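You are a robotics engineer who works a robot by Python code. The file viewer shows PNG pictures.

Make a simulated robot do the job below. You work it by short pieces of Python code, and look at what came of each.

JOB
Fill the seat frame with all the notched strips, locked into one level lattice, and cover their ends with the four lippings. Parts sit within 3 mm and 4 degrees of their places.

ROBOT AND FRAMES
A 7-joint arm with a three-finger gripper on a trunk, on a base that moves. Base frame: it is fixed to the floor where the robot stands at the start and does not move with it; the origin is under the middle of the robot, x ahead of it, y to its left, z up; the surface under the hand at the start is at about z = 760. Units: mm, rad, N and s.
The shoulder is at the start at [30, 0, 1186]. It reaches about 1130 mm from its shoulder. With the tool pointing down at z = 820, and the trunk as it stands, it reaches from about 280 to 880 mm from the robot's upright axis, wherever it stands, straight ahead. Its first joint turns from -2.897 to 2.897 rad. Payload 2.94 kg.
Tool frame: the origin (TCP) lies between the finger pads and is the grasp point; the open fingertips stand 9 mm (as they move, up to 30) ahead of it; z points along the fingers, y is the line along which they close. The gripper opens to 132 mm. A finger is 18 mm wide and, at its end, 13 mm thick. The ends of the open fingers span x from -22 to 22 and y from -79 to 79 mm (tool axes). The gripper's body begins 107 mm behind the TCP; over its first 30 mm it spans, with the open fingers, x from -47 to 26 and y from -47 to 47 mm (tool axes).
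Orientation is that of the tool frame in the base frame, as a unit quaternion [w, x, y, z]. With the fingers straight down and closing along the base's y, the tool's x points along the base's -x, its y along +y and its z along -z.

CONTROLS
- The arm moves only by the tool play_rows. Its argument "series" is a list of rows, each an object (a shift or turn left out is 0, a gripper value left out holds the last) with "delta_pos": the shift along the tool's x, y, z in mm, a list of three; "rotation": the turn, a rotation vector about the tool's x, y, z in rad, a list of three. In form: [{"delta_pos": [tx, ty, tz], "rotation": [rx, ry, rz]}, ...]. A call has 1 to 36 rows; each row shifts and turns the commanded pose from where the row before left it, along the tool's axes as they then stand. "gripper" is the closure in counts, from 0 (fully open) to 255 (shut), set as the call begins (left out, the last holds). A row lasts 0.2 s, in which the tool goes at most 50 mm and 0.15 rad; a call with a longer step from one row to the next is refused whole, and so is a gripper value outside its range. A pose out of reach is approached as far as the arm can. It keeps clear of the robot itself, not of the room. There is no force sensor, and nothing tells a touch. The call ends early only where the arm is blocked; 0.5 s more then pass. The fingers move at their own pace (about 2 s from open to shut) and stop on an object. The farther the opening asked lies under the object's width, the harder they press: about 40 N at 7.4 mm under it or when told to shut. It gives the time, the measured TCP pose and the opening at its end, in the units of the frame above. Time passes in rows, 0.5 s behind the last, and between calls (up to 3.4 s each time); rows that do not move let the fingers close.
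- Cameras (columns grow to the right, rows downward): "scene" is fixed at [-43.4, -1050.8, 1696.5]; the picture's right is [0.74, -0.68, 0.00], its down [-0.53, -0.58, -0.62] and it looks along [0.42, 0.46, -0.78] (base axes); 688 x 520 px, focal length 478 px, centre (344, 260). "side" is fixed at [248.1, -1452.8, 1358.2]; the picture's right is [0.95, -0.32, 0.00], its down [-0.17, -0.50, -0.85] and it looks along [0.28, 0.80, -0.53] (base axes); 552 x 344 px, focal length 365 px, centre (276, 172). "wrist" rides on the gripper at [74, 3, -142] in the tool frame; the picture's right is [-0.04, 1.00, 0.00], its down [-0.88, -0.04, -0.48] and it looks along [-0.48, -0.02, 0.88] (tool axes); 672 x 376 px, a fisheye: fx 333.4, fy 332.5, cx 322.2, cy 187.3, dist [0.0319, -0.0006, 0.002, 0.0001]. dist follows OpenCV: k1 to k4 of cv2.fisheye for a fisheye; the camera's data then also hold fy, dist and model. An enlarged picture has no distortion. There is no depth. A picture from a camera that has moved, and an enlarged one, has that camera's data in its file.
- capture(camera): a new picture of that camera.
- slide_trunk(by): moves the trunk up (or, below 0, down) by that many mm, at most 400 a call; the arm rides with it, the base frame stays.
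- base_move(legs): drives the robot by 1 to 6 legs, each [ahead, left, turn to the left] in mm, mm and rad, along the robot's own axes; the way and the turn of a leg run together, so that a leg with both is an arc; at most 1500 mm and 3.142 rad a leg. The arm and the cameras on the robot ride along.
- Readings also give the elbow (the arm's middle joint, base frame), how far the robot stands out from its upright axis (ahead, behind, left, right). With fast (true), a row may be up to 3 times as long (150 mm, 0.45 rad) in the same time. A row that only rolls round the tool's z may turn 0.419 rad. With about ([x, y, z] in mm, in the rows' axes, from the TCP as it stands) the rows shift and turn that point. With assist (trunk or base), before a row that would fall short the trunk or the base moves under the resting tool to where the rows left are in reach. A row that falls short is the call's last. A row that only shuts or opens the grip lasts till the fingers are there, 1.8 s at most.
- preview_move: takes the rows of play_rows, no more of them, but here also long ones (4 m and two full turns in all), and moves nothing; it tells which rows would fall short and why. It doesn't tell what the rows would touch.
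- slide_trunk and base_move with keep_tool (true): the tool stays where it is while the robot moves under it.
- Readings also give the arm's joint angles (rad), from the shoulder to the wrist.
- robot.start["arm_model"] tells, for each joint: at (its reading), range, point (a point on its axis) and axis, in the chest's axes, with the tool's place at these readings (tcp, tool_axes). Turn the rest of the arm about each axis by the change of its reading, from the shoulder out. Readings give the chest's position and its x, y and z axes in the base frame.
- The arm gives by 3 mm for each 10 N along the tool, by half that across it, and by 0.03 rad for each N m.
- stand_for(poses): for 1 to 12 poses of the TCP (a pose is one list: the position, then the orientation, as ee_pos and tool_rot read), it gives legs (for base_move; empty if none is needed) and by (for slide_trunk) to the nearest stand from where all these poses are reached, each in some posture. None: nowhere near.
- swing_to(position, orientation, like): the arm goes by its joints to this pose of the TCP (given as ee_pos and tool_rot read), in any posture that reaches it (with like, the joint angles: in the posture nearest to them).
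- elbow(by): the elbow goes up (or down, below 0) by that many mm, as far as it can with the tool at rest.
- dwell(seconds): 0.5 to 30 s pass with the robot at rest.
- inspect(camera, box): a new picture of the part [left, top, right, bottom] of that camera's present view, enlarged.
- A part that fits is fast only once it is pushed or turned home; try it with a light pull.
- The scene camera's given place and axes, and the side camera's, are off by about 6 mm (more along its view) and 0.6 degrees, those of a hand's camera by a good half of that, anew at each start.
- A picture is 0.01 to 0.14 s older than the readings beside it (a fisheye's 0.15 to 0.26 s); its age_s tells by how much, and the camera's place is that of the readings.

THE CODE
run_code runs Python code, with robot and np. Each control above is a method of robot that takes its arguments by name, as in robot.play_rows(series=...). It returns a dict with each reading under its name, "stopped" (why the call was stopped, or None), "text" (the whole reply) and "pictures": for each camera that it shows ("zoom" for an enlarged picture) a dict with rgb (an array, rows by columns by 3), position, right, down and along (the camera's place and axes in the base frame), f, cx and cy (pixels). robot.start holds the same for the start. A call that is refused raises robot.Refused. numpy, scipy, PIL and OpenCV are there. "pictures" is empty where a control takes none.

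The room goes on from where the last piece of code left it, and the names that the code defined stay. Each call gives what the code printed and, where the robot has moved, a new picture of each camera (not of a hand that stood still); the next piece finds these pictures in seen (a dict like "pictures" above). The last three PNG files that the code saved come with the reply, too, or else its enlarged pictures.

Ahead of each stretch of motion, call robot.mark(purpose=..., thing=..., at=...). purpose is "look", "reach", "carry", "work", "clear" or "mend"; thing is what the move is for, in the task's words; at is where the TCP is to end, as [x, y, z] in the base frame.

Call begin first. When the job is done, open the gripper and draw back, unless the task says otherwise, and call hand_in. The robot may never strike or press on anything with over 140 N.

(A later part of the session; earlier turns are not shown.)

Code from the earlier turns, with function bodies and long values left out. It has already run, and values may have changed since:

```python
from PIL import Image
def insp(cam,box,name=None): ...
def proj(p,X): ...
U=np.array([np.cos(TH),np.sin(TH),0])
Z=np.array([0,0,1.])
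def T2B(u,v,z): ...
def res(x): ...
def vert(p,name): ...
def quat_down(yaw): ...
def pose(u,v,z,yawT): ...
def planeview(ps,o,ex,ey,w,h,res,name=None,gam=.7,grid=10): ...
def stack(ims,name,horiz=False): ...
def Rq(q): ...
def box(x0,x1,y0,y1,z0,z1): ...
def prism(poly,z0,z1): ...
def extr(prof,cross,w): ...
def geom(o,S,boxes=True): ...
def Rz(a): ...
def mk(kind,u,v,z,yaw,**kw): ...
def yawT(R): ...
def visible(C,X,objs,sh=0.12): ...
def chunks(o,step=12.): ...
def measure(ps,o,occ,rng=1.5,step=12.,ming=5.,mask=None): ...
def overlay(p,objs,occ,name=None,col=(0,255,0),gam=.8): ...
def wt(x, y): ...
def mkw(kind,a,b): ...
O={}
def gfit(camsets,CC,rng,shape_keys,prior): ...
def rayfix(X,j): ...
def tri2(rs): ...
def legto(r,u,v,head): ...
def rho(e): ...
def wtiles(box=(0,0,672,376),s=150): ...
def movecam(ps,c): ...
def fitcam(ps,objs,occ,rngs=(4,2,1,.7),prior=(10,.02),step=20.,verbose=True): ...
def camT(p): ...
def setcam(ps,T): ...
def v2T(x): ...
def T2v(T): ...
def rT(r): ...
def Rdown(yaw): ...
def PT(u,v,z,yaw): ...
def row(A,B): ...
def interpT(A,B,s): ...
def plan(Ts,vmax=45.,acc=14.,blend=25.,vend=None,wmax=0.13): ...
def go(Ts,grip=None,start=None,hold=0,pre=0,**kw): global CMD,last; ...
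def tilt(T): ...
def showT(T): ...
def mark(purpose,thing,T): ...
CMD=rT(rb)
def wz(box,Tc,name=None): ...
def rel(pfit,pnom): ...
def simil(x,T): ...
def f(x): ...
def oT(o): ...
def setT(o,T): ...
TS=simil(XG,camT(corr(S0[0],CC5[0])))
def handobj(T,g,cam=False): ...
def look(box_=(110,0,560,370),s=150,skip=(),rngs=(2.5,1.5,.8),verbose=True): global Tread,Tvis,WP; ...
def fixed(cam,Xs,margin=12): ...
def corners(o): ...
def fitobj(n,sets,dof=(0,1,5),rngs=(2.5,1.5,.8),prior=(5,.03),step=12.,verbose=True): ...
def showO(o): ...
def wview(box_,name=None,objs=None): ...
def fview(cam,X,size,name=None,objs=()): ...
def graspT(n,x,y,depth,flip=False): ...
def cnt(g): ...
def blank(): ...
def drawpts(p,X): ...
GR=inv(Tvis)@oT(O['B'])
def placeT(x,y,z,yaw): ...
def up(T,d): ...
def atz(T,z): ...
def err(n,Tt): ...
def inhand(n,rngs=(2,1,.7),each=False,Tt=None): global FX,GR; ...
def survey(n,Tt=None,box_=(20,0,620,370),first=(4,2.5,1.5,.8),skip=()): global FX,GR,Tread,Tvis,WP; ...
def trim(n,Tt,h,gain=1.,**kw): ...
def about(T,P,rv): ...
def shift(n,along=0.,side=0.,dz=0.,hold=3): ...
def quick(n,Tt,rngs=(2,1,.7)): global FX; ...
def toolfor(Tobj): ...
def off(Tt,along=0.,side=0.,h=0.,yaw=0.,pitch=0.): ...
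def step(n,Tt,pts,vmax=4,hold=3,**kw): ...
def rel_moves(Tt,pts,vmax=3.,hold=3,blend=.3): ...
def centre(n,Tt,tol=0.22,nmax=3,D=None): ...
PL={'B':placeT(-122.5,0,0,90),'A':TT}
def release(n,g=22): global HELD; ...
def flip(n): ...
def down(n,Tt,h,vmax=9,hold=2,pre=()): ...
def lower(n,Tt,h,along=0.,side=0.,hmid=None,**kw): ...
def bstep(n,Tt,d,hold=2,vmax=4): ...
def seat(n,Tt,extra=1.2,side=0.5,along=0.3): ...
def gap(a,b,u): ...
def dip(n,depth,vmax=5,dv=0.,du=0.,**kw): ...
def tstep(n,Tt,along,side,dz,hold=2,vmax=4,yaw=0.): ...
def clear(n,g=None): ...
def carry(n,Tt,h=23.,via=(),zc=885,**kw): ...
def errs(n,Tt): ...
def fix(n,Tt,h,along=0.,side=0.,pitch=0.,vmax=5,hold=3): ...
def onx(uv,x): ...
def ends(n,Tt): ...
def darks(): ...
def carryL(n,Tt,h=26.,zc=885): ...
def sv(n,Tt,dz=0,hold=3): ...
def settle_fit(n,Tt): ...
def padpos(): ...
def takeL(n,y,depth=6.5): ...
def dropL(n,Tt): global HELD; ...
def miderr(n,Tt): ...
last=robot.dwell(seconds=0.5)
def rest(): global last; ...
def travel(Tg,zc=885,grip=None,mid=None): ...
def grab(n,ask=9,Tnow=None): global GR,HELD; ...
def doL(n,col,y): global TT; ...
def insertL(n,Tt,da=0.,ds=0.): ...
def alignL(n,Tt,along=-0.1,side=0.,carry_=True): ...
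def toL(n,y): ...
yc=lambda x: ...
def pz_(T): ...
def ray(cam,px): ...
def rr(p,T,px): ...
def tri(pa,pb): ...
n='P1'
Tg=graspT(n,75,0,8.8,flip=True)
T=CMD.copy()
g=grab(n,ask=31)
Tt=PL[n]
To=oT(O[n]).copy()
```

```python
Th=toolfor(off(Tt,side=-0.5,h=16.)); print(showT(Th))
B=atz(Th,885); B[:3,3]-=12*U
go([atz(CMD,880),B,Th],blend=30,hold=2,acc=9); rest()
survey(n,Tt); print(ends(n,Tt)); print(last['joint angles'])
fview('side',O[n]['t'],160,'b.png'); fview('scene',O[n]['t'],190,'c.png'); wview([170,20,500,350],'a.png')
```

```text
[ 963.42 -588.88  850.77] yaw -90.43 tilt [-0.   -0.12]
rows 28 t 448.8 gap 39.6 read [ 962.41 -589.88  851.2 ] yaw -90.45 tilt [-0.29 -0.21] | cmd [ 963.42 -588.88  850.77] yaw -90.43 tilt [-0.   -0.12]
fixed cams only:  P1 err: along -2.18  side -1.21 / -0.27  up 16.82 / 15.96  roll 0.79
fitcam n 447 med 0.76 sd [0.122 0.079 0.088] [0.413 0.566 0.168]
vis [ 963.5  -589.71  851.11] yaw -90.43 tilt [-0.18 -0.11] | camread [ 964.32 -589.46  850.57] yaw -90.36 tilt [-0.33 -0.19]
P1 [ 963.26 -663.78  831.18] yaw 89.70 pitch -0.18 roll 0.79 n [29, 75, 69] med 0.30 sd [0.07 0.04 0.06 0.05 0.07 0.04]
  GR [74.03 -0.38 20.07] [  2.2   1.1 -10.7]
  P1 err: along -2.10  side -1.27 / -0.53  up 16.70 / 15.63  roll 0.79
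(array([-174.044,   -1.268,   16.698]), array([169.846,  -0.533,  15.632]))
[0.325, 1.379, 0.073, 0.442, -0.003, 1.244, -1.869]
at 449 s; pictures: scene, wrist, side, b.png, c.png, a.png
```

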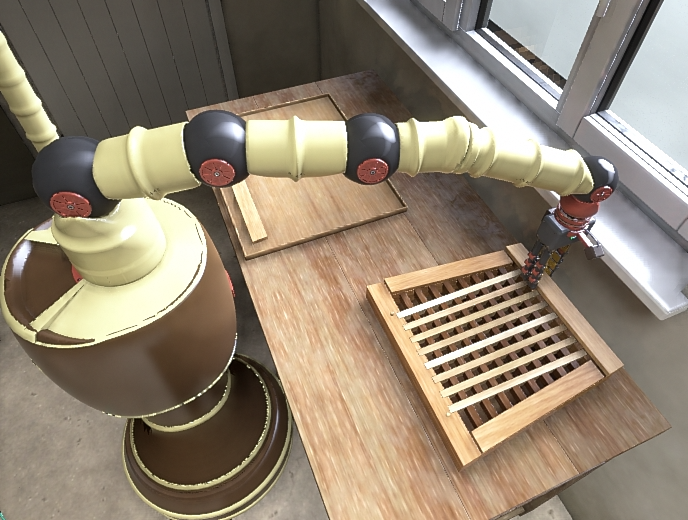

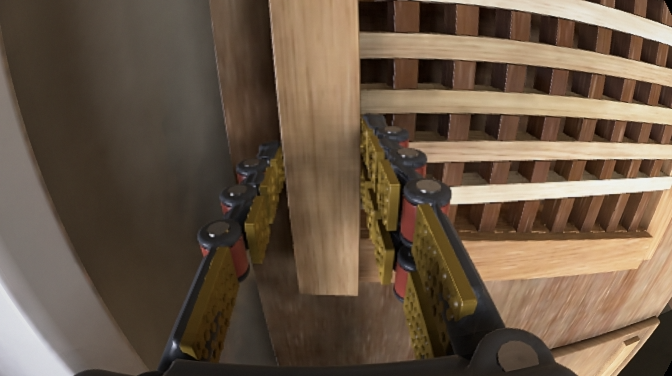

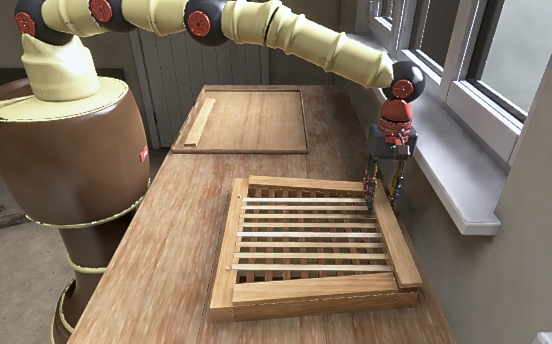

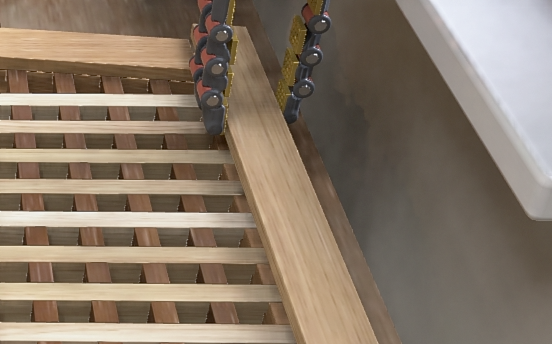

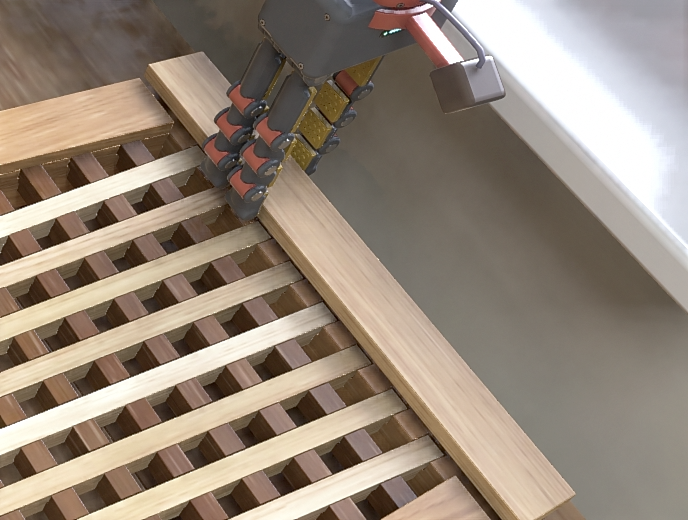

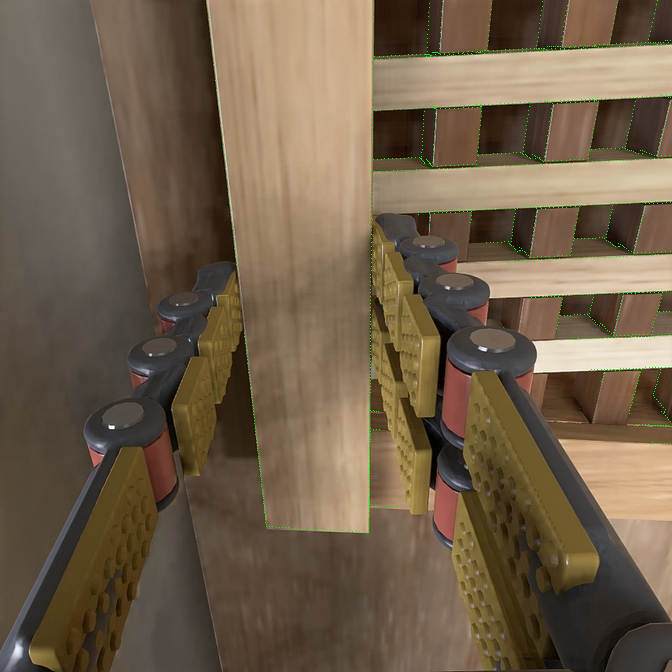

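```python
rel_moves(Tt,[(1.7,0.3,-3,0),(1.7,0.3,-6.5,0)],vmax=3.5,hold=3)
setT(O[n],off(Tt,side=-.5,h=9.5)); survey(n,Tt); blank()
```

```text
rows 7 t 450.7 gap 39.6 read [ 962.7  -587.12  846.6 ] yaw -90.29 tilt [-0.37  0.27] | cmd [ 963.13 -587.18  844.27] yaw -90.43 tilt [-0.   -0.12]
fixed cams only:  P1 err: along -0.01  side -0.41 / 0.26  up 10.59 / 12.24  roll 0.80
fitcam n 427 med 0.78 sd [0.122 0.081 0.09 ] [0.44  0.571 0.176]
vis [ 962.71 -587.66  847.18] yaw -90.46 tilt [-0.17  0.21] | camread [ 964.77 -587.86  847.14] yaw -90.51 tilt [-0.32  0.25]
P1 [ 962.52 -661.67  826.36] yaw 89.68 pitch 0.30 roll 0.81 n [28, 73, 69] med 0.25 sd [0.07 0.04 0.07 0.05 0.08 0.05]
  GR [74.08 -0.46 20.55] [  2.5  -1.5 -11.1]
  P1 err: along 0.01  side -0.47 / 0.18  up 10.45 / 12.23  roll 0.81
at 451 s; pictures: scene, wrist, side, z.png
```

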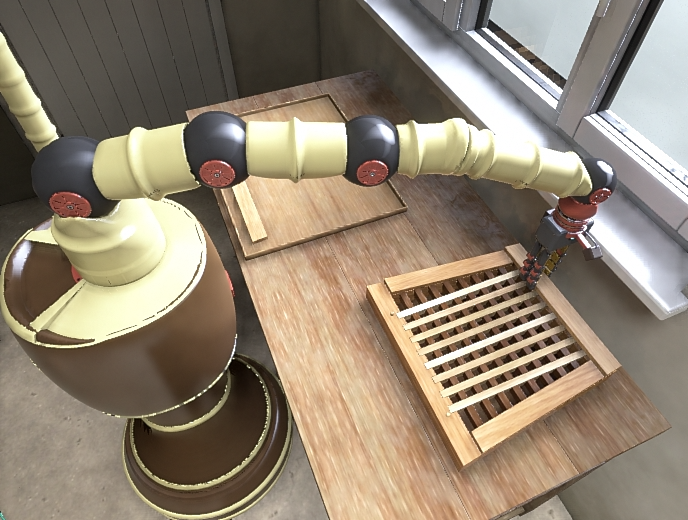

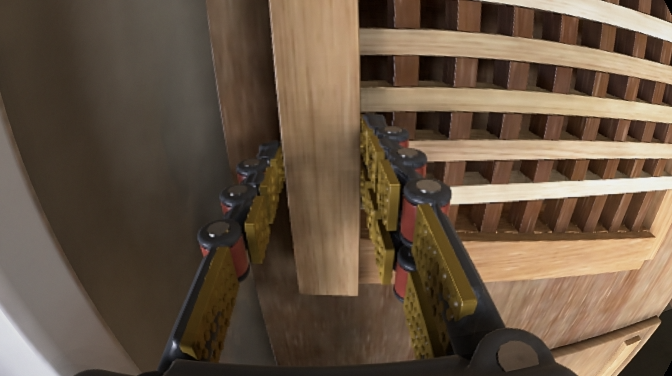

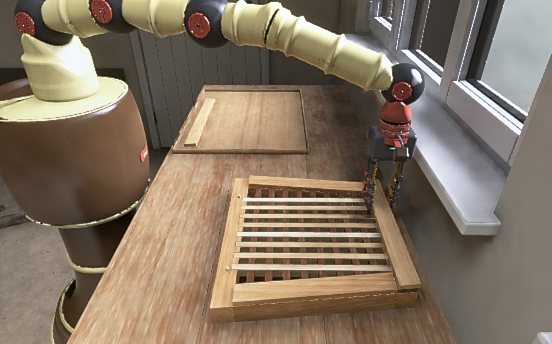

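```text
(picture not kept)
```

```python
X=placeT(150,154,11.7,0)[:3,3]
a=fview('side',X,36); b=fview('scene',X,46); c=wview([330,215,420,305])
X2=placeT(150,-154,11.7,0)[:3,3]
d=fview('side',X2,50); e=fview('scene',X2,60)
stack([a,d],'a.png'); stack([b,e],'b.png'); Image.fromarray(np.asarray(c)).save('c.png')
```

```text
at 451 s; pictures: a.png, b.png, c.png
```

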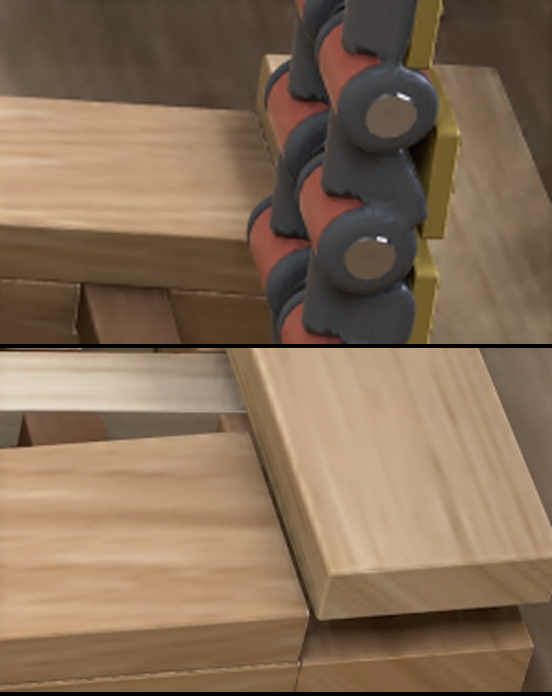

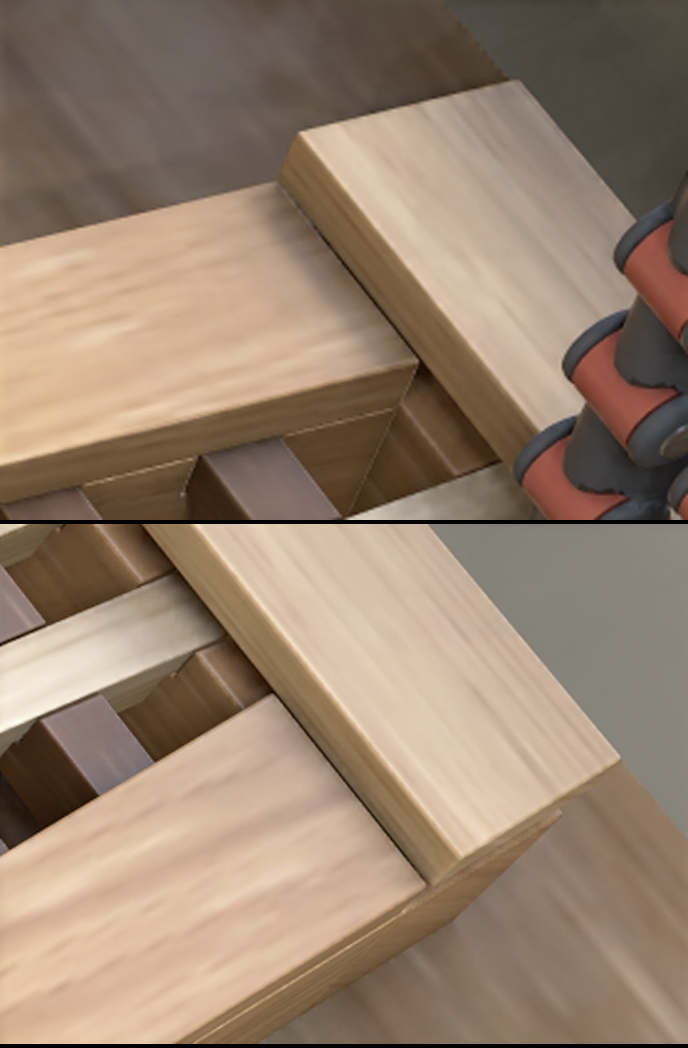

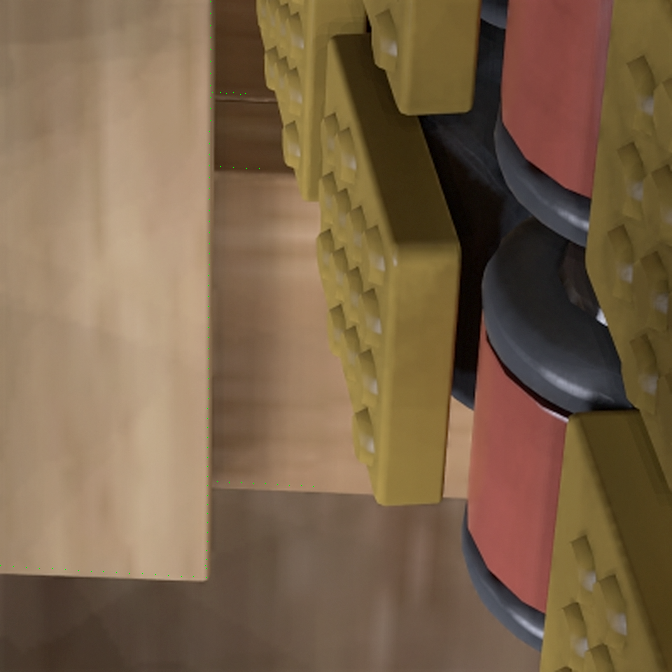

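```python
rel_moves(Tt,[(0,-0.9,0,0),(0,-0.9,-1.0,0)],vmax=1.2,hold=3)
setT(O[n],off(Tt,side=-.8,h=9)); survey(n,Tt); blank()
```

```text
rows 5 t 451.8 gap 39.6 read [ 962.68 -587.34  845.3 ] yaw -90.29 tilt [-0.49  0.49] | cmd [ 964.03 -587.18  843.27] yaw -90.43 tilt [-0.   -0.12]
fixed cams only:  P1 err: along -0.12  side -0.85 / 0.06  up 5.97 / 12.67  roll 1.05
fitcam n 430 med 0.77 sd [0.121 0.08  0.089] [0.436 0.575 0.175]
vis [ 963.   -587.71  846.19] yaw -90.34 tilt [-0.35  0.34] | camread [ 964.43 -587.74  844.1 ] yaw -90.42 tilt [-0.5   0.31]
P1 [ 962.79 -661.79  824.33] yaw 89.75 pitch 1.16 roll 1.05 n [29, 71, 65] med 0.27 sd [0.07 0.04 0.07 0.05 0.08 0.05]
  GR [74.21 -0.35 21.42] [  1.6 -14.4 -12.2]
  P1 err: along -0.11  side -0.93 / 0.11  up 5.83 / 12.81  roll 1.05
at 452 s; pictures: scene, wrist, side, z.png
```

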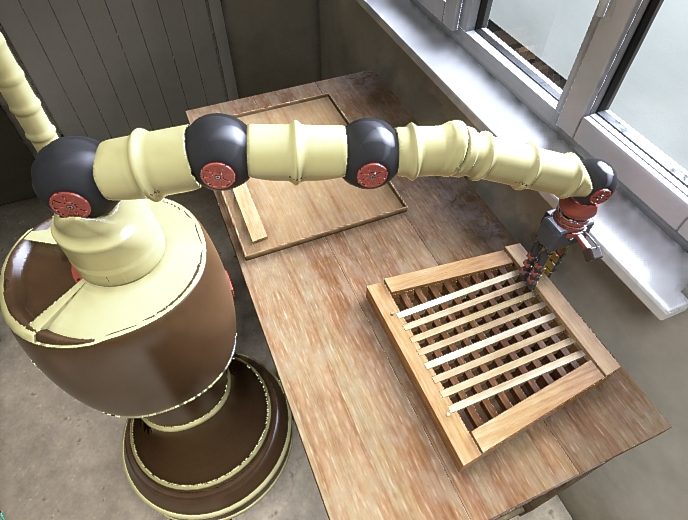

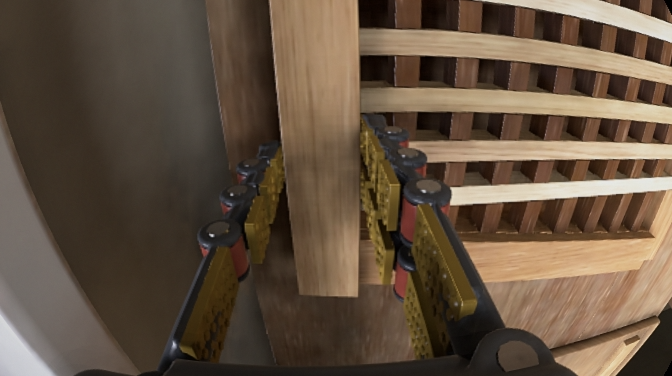

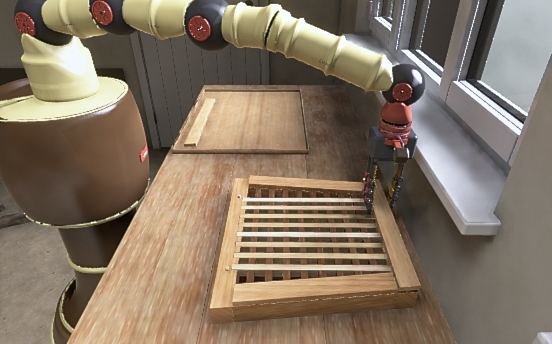

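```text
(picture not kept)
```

```python
rel_moves(Tt,[(0,-0.2,2.0,-0.1),(0,-0.5,2.0,-0.3),(0,-0.5,0,-0.3)],vmax=1.3,hold=3)
setT(O[n],off(Tt,side=-.8,h=8.5,pitch=0.9)); survey(n,Tt); blank()
```

```text
rows 8 t 453.5 gap 39.6 read [ 964.23 -587.53  845.  ] yaw -90.45 tilt [-0.29 -0.21] | cmd [ 964.92 -587.2   843.27] yaw -90.73 tilt [-0.   -0.12]
fixed cams only:  P1 err: along -0.26  side -2.41 / -1.89  up 7.04 / 11.13  roll 0.91
fitcam n 448 med 0.76 sd [0.114 0.077 0.087] [0.418 0.546 0.168]
vis [ 964.74 -587.72  845.72] yaw -90.42 tilt [-0.12 -0.12] | camread [ 965.18 -588.26  844.42] yaw -90.42 tilt [-0.41 -0.14]
P1 [ 964.57 -661.98  824.06] yaw 89.67 pitch 0.71 roll 0.89 n [27, 74, 69] med 0.24 sd [0.07 0.04 0.07 0.05 0.08 0.05]
  GR [74.21 -0.42 21.81] [  1.6 -14.4 -13.4]
  P1 err: along -0.29  side -2.48 / -1.90  up 6.92 / 11.16  roll 0.89
at 454 s; pictures: scene, wrist, side, z.png
```

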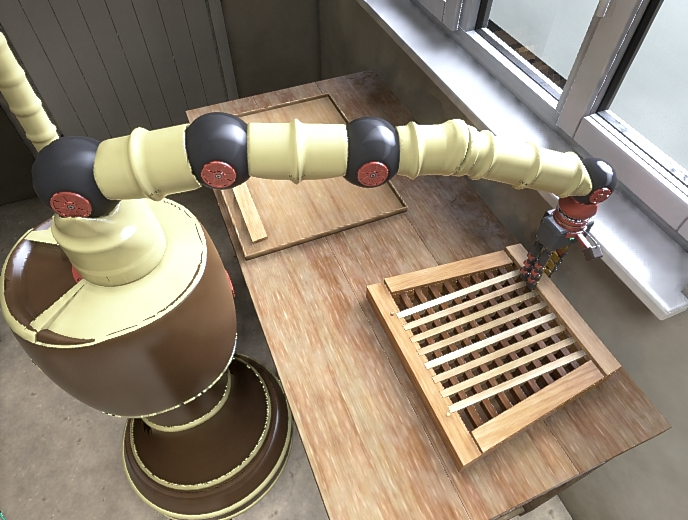

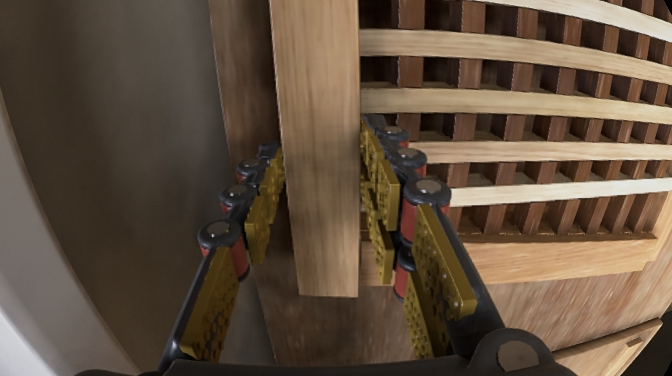

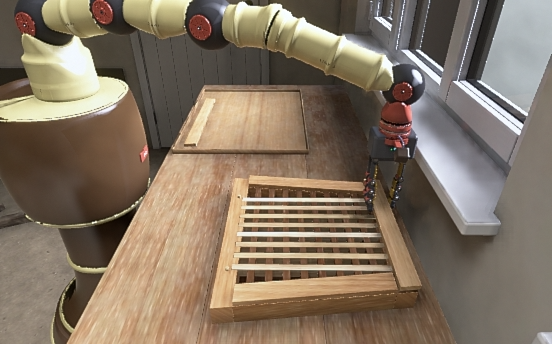

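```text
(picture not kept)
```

```python
rel_moves(Tt,[(0.1,0.3,0,0.1,-0.55),(0.2,1.6,-0.3,0.15,-0.55)],vmax=1.5,hold=3)
setT(O[n],off(Tt,side=-.6,h=8.7,pitch=0.2)); survey(n,Tt); blank()
```

```text
rows 8 t 455.2 gap 39.6 read [ 962.74 -587.53  842.3 ] yaw -90.29 tilt [-0.08 -0.51] | cmd [ 963.13 -586.8   842.26] yaw -90.58 tilt [-0.   -0.67]
fixed cams only:  P1 err: along -0.25  side -0.14 / 0.41  up 7.56 / 8.40  roll 0.74
fitcam n 431 med 0.76 sd [0.115 0.078 0.087] [0.419 0.558 0.175]
vis [ 962.5  -587.49  843.43] yaw -90.45 tilt [ 0.   -0.64] | camread [ 963.21 -586.67  842.01] yaw -90.41 tilt [-0.2  -0.64]
P1 [ 962.34 -661.88  822.86] yaw 89.65 pitch 0.14 roll 0.74 n [28, 67, 65] med 0.20 sd [0.07 0.04 0.07 0.06 0.08 0.05]
  GR [74.16 -0.42 21.4 ] [  1.8 -13.5 -13. ]
  P1 err: along -0.21  side -0.21 / 0.28  up 7.43 / 8.26  roll 0.74
at 455 s; pictures: scene, wrist, side, z.png
```

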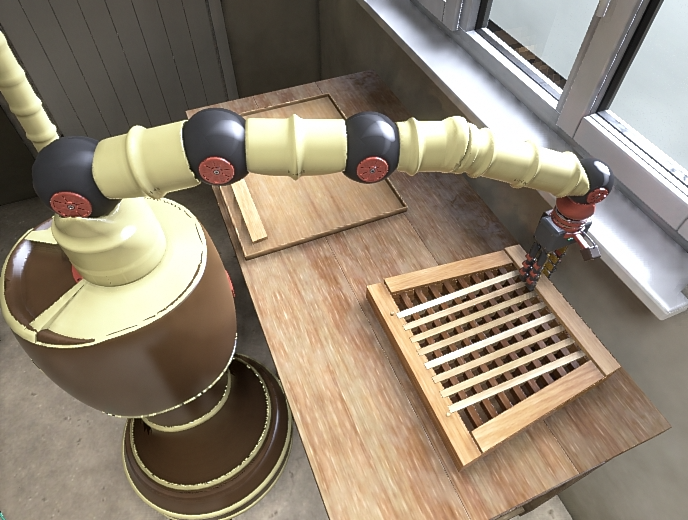

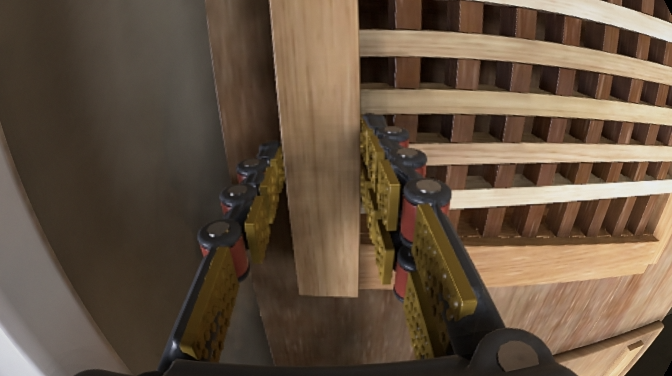

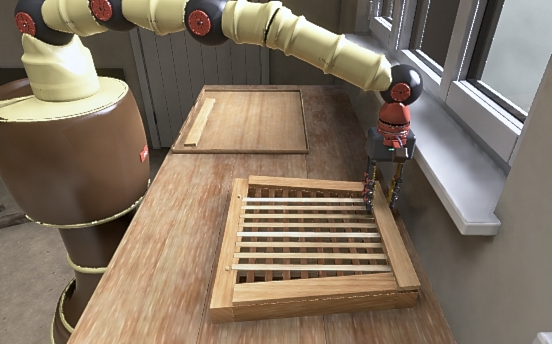

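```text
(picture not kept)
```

```python
rel_moves(Tt,[(0.1,-0.2,-9.0,0)],vmax=2.2,hold=3)
setT(O[n],off(Tt,h=1)); e=quick(n,Tt,rngs=(4,2,1,.7)); survey(n,Tt)
fview('side',O[n]['t'],160,'b.png'); fview('scene',O[n]['t'],190,'c.png')
```

```text
rows 8 t 456.9 gap 39.6 read [ 962.38 -586.81  835.  ] yaw -90.45 tilt [-0.15 -0.6 ] | cmd [ 963.33 -586.7   833.26] yaw -90.58 tilt [-0.   -0.67]
  P1 err: along -0.34  side 0.21 / 0.43  up 0.20 / 0.39  roll 0.70
fixed cams only:  P1 err: along -0.33  side 0.21 / 0.41  up 0.20 / 0.38  roll 0.70
fitcam n 408 med 0.72 sd [0.116 0.078 0.086] [0.436 0.588 0.183]
vis [ 962.48 -587.47  835.57] yaw -90.53 tilt [-0.01 -0.78] | camread [ 964.49 -587.54  834.52] yaw -90.55 tilt [-0.08 -0.8 ]
P1 [ 962.2  -661.93  815.12] yaw 89.58 pitch 0.01 roll 0.69 n [29, 64, 64] med 0.31 sd [0.07 0.04 0.07 0.06 0.07 0.04]
  GR [74.18 -0.41 21.46] [  1.8 -13.7 -12. ]
  P1 err: along -0.25  side 0.17 / 0.19  up 0.09 / 0.13  roll 0.69
at 457 s; pictures: scene, wrist, side, b.png, c.png
```

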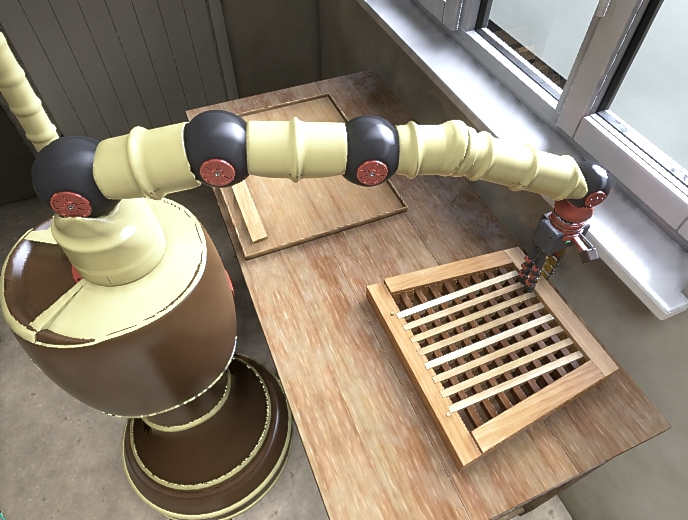

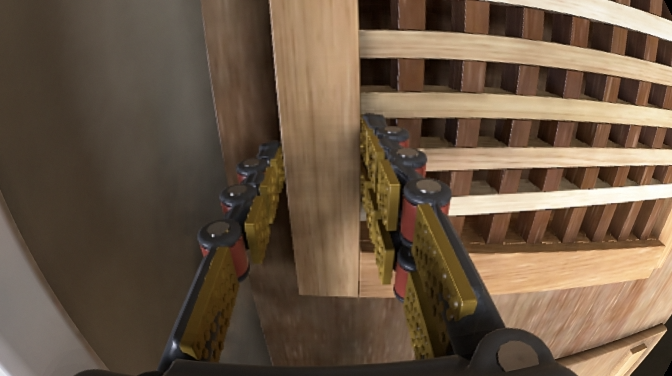

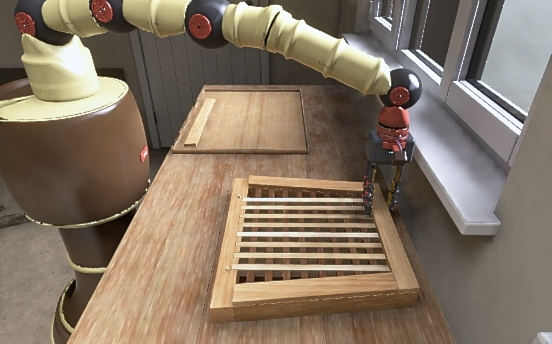

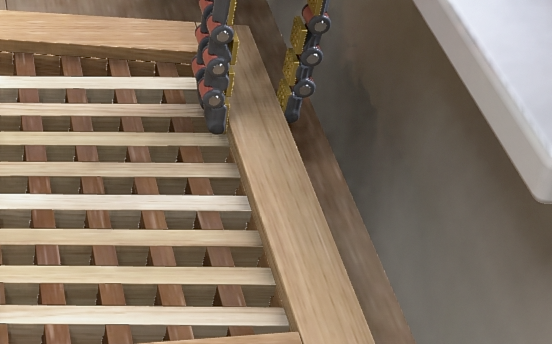

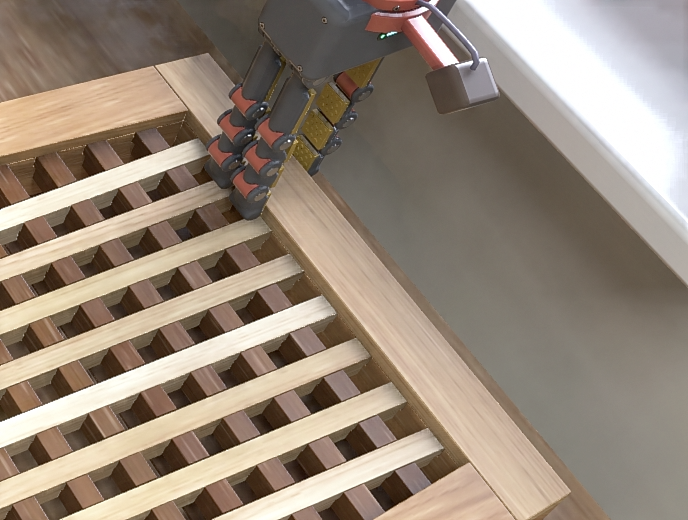

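```python
FX=[fixed('scene',corners(O['P2'])),fixed('side',corners(O['P2']))]
fitobj('P2',FX,dof=(0,1,5),rngs=(2.5,1.5,.8))
X=O['P2']['t']
p=insp('scene',[195,130,300,262]); p=setcam([p],TS)[0] if setcam([p],TS) is not None else p
im=np.asarray(p['rgb']).copy()
for u,c in ((382.5,(255,0,0)),(372,(0,0,255))):
    for v in range(-200,220,20):
        q=proj(p,np.array([T2B(u,v,778)]))
        q=np.asarray(q[0] if isinstance(q,tuple) else q).ravel()
        x,y=int(round(q[0])),int(round(q[1]))
        if 0<=x<im.shape[1] and 0<=y<im.shape[0]: im[y,x]=c; im[max(y-1,0),x]=c
Image.fromarray(im).save('a.png')
fview('side',X,90,'b.png',objs=['P2']); fview('scene',X,150,'c.png',objs=['P2'])
```

```text
P2 [427.33  10.65 776.64] yaw 89.28 pitch 0.00 roll 0.00 n [63, 112] med 0.39 sd [0.11 0.03 0.04]
at 457 s; pictures: a.png, b.png, c.png
```

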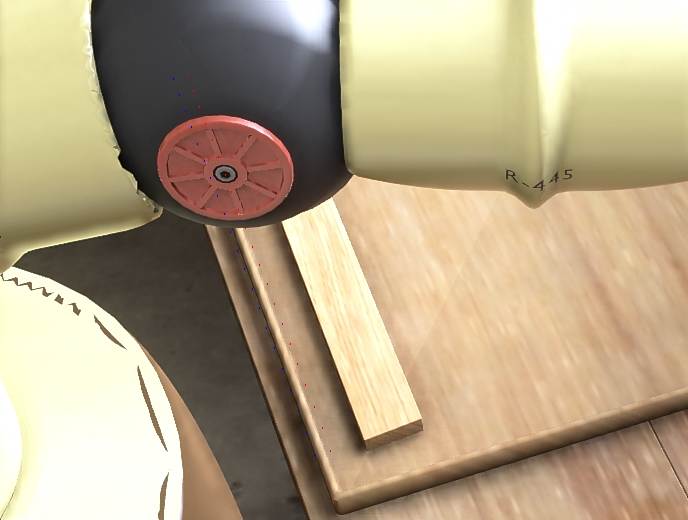

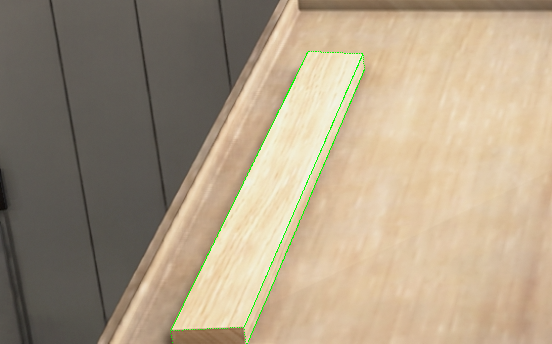

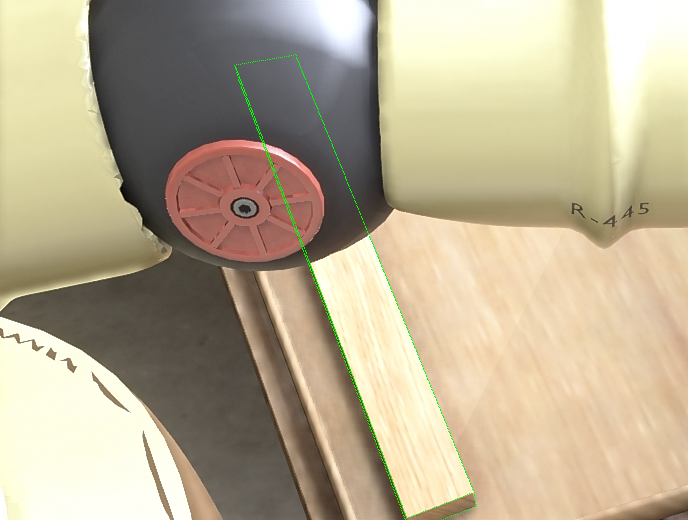

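```python
release('P1',52)
n='P2'
Tg=graspT(n,0,-1.5,10.0,flip=True); print(showT(Tg))
mark('reach','lipping',Tg)
travel(Tg,zc=880)
FX=[fixed('scene',corners(O['P2'])),fixed('side',corners(O['P2']))]
fitobj('P2',FX,dof=(0,1,5),rngs=(2.5,1.5,.8))
look(); clear(n)
settle_fit('P1',PL['P1'])
wview([170,20,500,350],'a.png'); fview('side',Tg[:3,3]-[0,0,20],70,'b.png'); fview('scene',Tg[:3,3]-[0,0,20],150,'c.png',objs=['P2'])
```

```text
rows 2 t 457.9 gap 52.9 read [ 963.48 -588.12  834.2 ] yaw -90.61 tilt [-0.47 -0.65] | cmd [ 963.33 -586.7   833.26] yaw -90.58 tilt [-0.   -0.67]
[428.83  10.63 796.34] yaw -90.72 tilt [0. 0.]
rows 27 t 464.1 gap 52.9 read [427.49   8.17 796.6 ] yaw -90.61 tilt [-0.2  -0.28] | cmd [428.83  10.63 796.34] yaw -90.72 tilt [-0. -0.]
P2 [427.35  10.63 776.64] yaw 89.26 pitch 0.00 roll 0.00 n [86, 106] med 0.39 sd [0.11 0.03 0.03]
fitcam n 22 med 0.13 sd [0.888 1.887 0.463] [3.434 3.778 0.639]
vis [428.39   5.98 790.17] yaw -90.68 tilt [-0.11 -0.86] | camread [430.18   7.27 796.52] yaw -90.63 tilt [-0.04 -0.33]
  tip in P2 x -5.1 y 1.05 h -16.2  pad clear left 7.50 right 5.40
P1 [ 962.29 -662.08  815.07] yaw 89.54 pitch 0.03 roll 0.00 n [75, 76] med 0.63 sd [0.08 0.06 0.1  0.08 0.05]
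  P1 err: along -0.41  side 0.19 / -0.03  up -0.02 / 0.14  roll 0.00
at 465 s; pictures: scene, wrist, side, a.png, b.png, c.png
```

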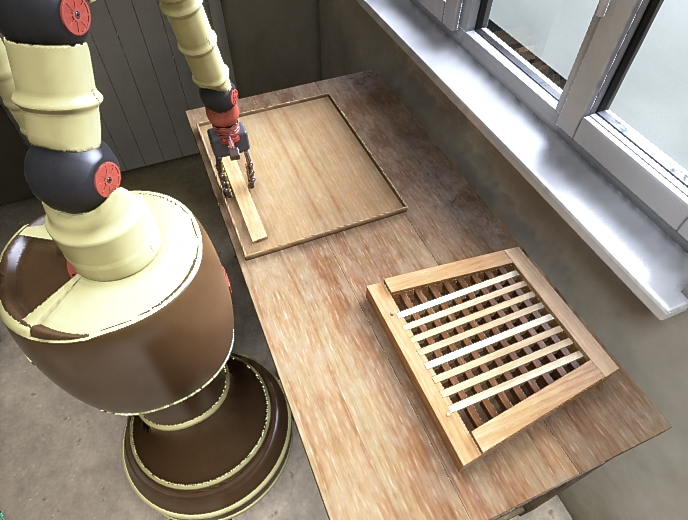

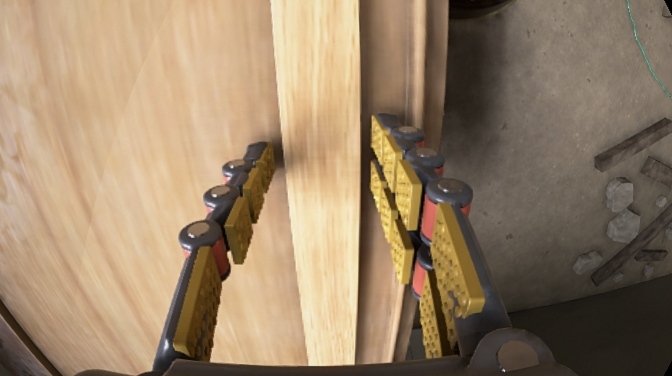

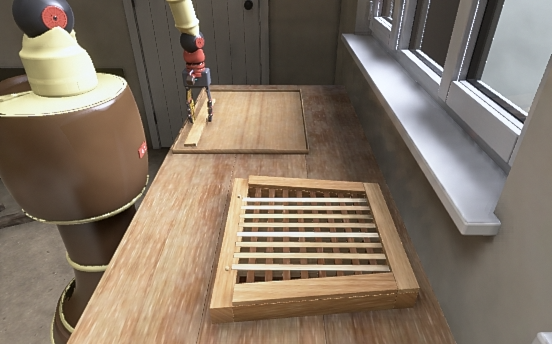

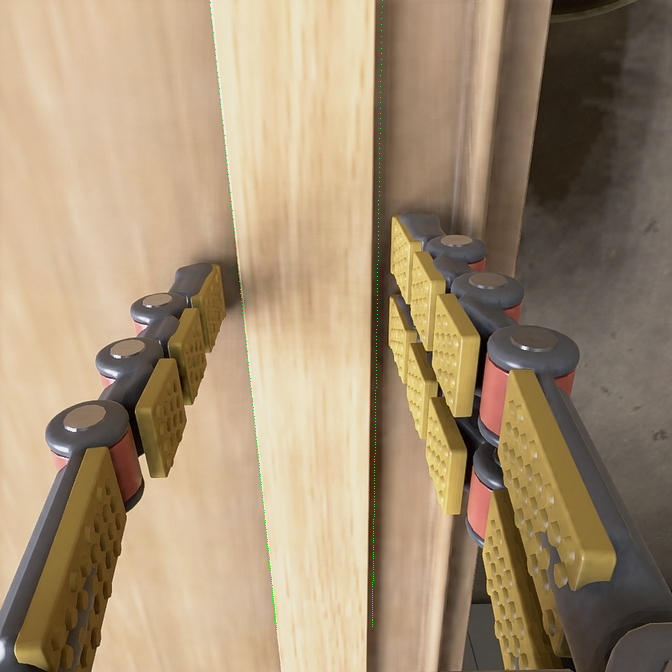

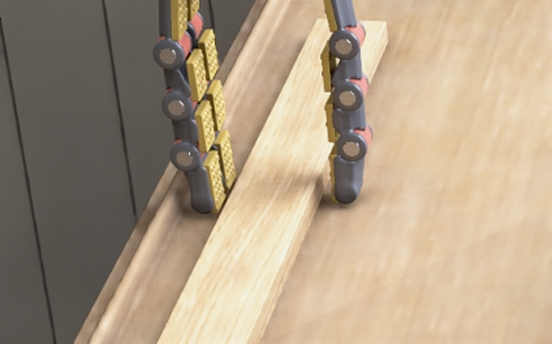

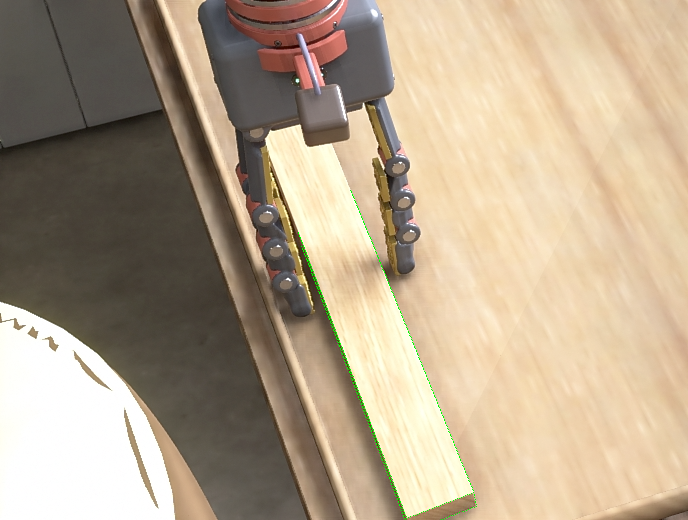

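```python
Tvis=Tread.copy(); Tvis[2,3]+=0.3
g=grab(n,ask=32,Tnow=Tvis); print('gap',g)
Tt=PL[n]
assert 35<g<42
print(np.round(GR,3))
Th=toolfor(off(Tt,side=1.2,h=16.)); print(showT(Th))
mark('carry','lipping',toolfor(Tt))
travel(Th,zc=885)
survey(n,Tt); print(ends(n,Tt))
fview('side',O[n]['t'],190,'b.png'); fview('scene',O[n]['t'],230,'c.png'); wview([170,20,500,350],'a.png')
```

```text
rows 3 t 466.2 gap 39.3 read [427.2    8.38 797.  ] yaw -90.45 tilt [0.13 0.19] | cmd [428.83  10.63 796.34] yaw -90.72 tilt [-0. -0.]
gap 39.3
[[-1.     0.     0.006 -3.447]
 [ 0.     1.     0.     0.   ]
 [-0.006  0.    -1.    20.156]
 [ 0.     0.     0.     1.   ]]
[ 621.06 -662.46  851.19] yaw -90.43 tilt [-0.   -0.33]
rows 25 t 472.0 gap 39.3 read [ 623.75 -664.08  852.2 ] yaw -90.54 tilt [-0.2  -0.28] | cmd [ 621.06 -662.46  851.19] yaw -90.43 tilt [-0.   -0.33]
fixed cams only:  P2 err: along -1.32  side 0.04 / -0.45  up 17.27 / 14.95  roll 0.39
fitcam n 706 med 0.75 sd [0.04  0.063 0.052] [0.253 0.172 0.122]
vis [ 622.32 -664.27  851.78] yaw -90.47 tilt [-0.26 -0.22] | camread [ 623.82 -664.06  852.53] yaw -90.52 tilt [-0.1  -0.31]
P2 [ 622.47 -660.46  831.12] yaw 89.51 pitch -0.32 roll 0.41 n [32, 83, 59] med 0.28 sd [0.05 0.02 0.06 0.08 0.06 0.02]
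  GR [-3.89 -0.21 20.64] [-0.3  1.7 -2.7]
  P2 err: along -1.32  side 0.03 / -0.42  up 17.27 / 14.94  roll 0.41
(array([-209.156,    0.028,   17.267]), array([206.514,  -0.418,  14.943]))
at 472 s; pictures: scene, wrist, side, b.png, c.png, a.png
```

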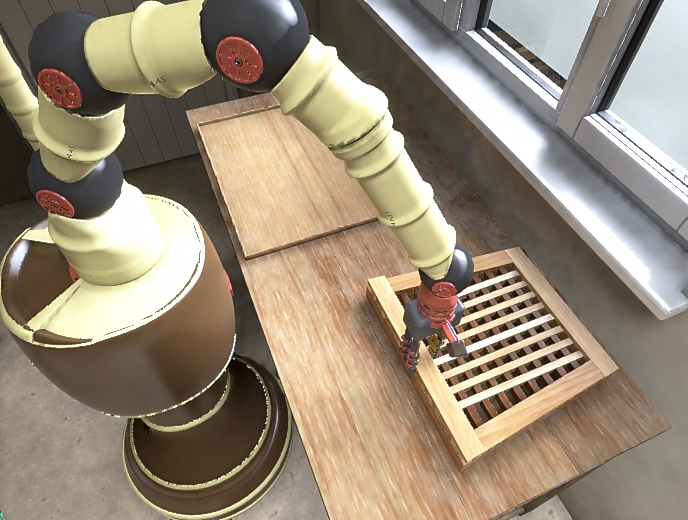

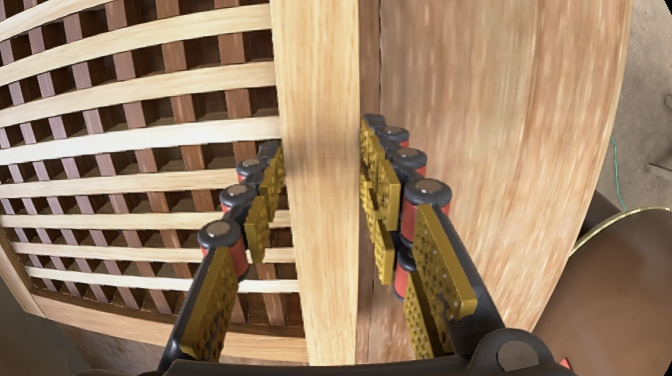

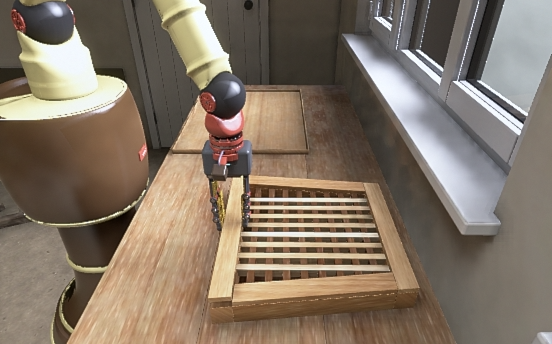

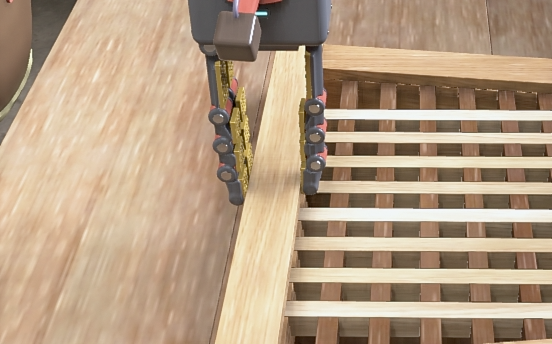

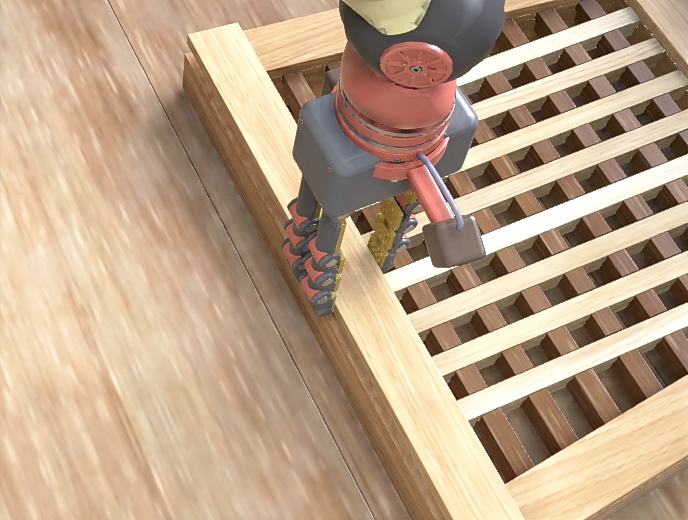

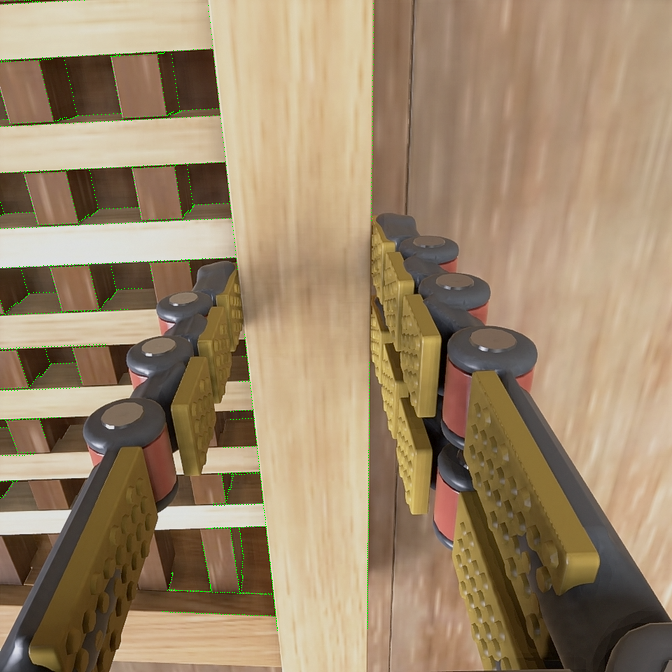

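```python
rel_moves(Tt,[(1.0,1.1,-1.5,0,0.28),(1.0,1.1,-6.3,0,0.28)],vmax=3.,hold=3)
setT(O[n],off(Tt,side=.8,h=9.8)); survey(n,Tt); blank()
```

```text
rows 7 t 473.9 gap 39.3 read [ 619.94 -661.71  845.7 ] yaw -90.45 tilt [-0.23 -0.12] | cmd [ 619.97 -661.55  844.88] yaw -90.43 tilt [-0.   -0.05]
fixed cams only:  P2 err: along 0.75  side 3.22 / 2.86  up 10.62 / 8.37  roll 0.74
fitcam n 710 med 0.73 sd [0.038 0.063 0.051] [0.263 0.171 0.121]
vis [ 619.12 -661.73  845.78] yaw -90.48 tilt [-0.27 -0.23] | camread [ 619.9  -663.23  844.43] yaw -90.45 tilt [-0.15 -0.31]
P2 [ 619.28 -658.37  824.52] yaw 89.51 pitch -0.32 roll 0.67 n [32, 84, 59] med 0.44 sd [0.06 0.02 0.07 0.09 0.06 0.02]
  GR [-3.45 -0.23 21.25] [-0.1  1.5 -7. ]
  P2 err: along 0.75  side 3.22 / 2.79  up 10.65 / 8.36  roll 0.67
at 474 s; pictures: scene, wrist, side, z.png
```

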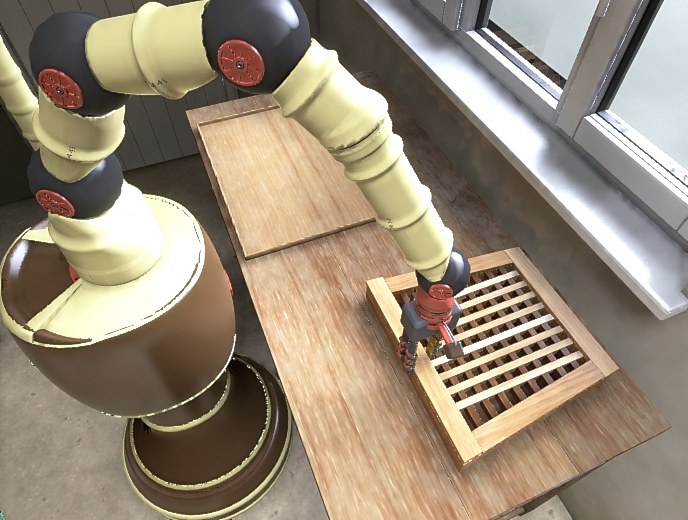

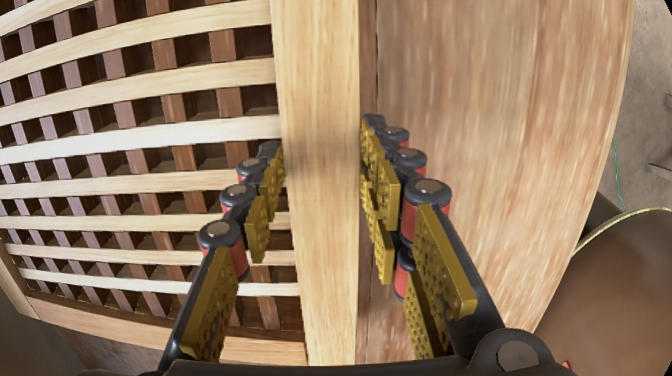

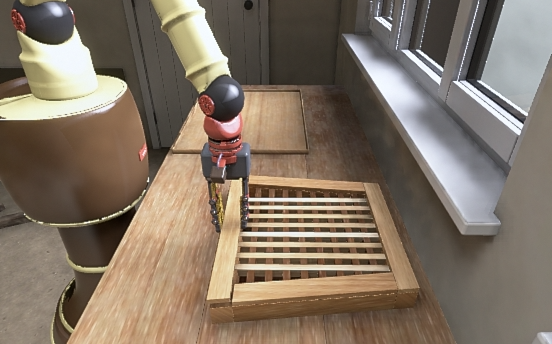

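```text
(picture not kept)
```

```python
rel_moves(Tt,[(-0.5,-2.5,0,0,0.1)],vmax=1.5,hold=3)
setT(O[n],off(Tt,side=.6,h=9.4,pitch=-.25)); survey(n,Tt); blank()
```

```text
rows 6 t 475.2 gap 39.3 read [ 622.19 -663.25  844.9 ] yaw -90.45 tilt [0.13 0.19] | cmd [ 622.46 -662.11  844.88] yaw -90.43 tilt [0.   0.05]
fixed cams only:  P2 err: along -0.27  side 0.18 / -0.36  up 8.32 / 9.56  roll 0.28
fitcam n 679 med 0.75 sd [0.039 0.062 0.052] [0.254 0.171 0.128]
vis [ 622.23 -663.23  844.63] yaw -90.46 tilt [-0.13  0.29] | camread [ 621.83 -663.65  844.51] yaw -90.44 tilt [-0.18  0.22]
P2 [ 622.36 -659.43  823.98] yaw 89.51 pitch 0.18 roll 0.31 n [32, 85, 59] med 0.30 sd [0.05 0.02 0.07 0.08 0.06 0.02]
  GR [-3.7  -0.15 20.66] [-0.6  1.9 -3.2]
  P2 err: along -0.29  side 0.17 / -0.32  up 8.32 / 9.62  roll 0.31
at 475 s; pictures: scene, wrist, side, z.png
```

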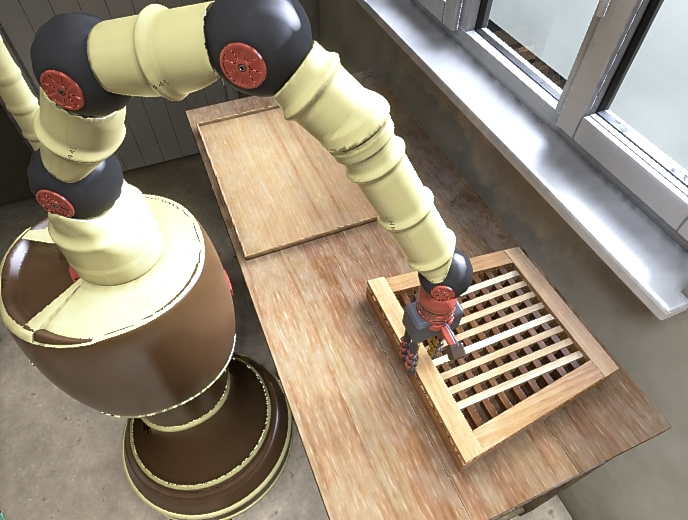

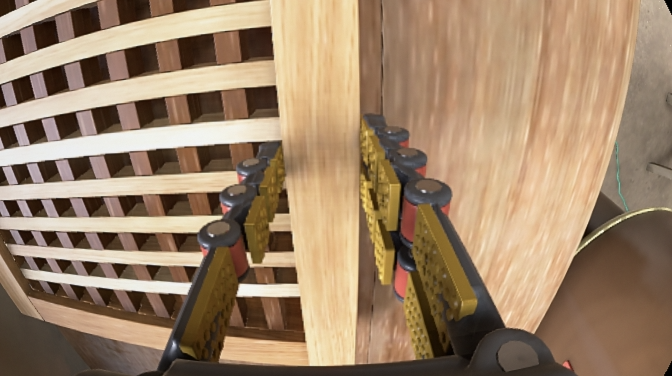

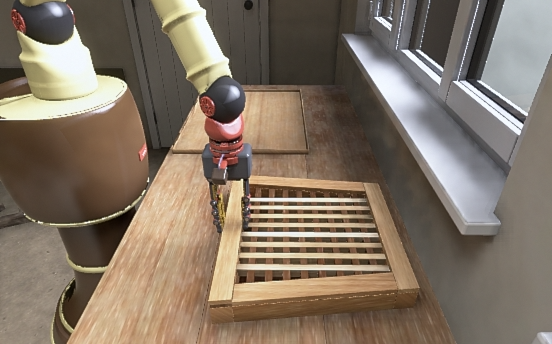

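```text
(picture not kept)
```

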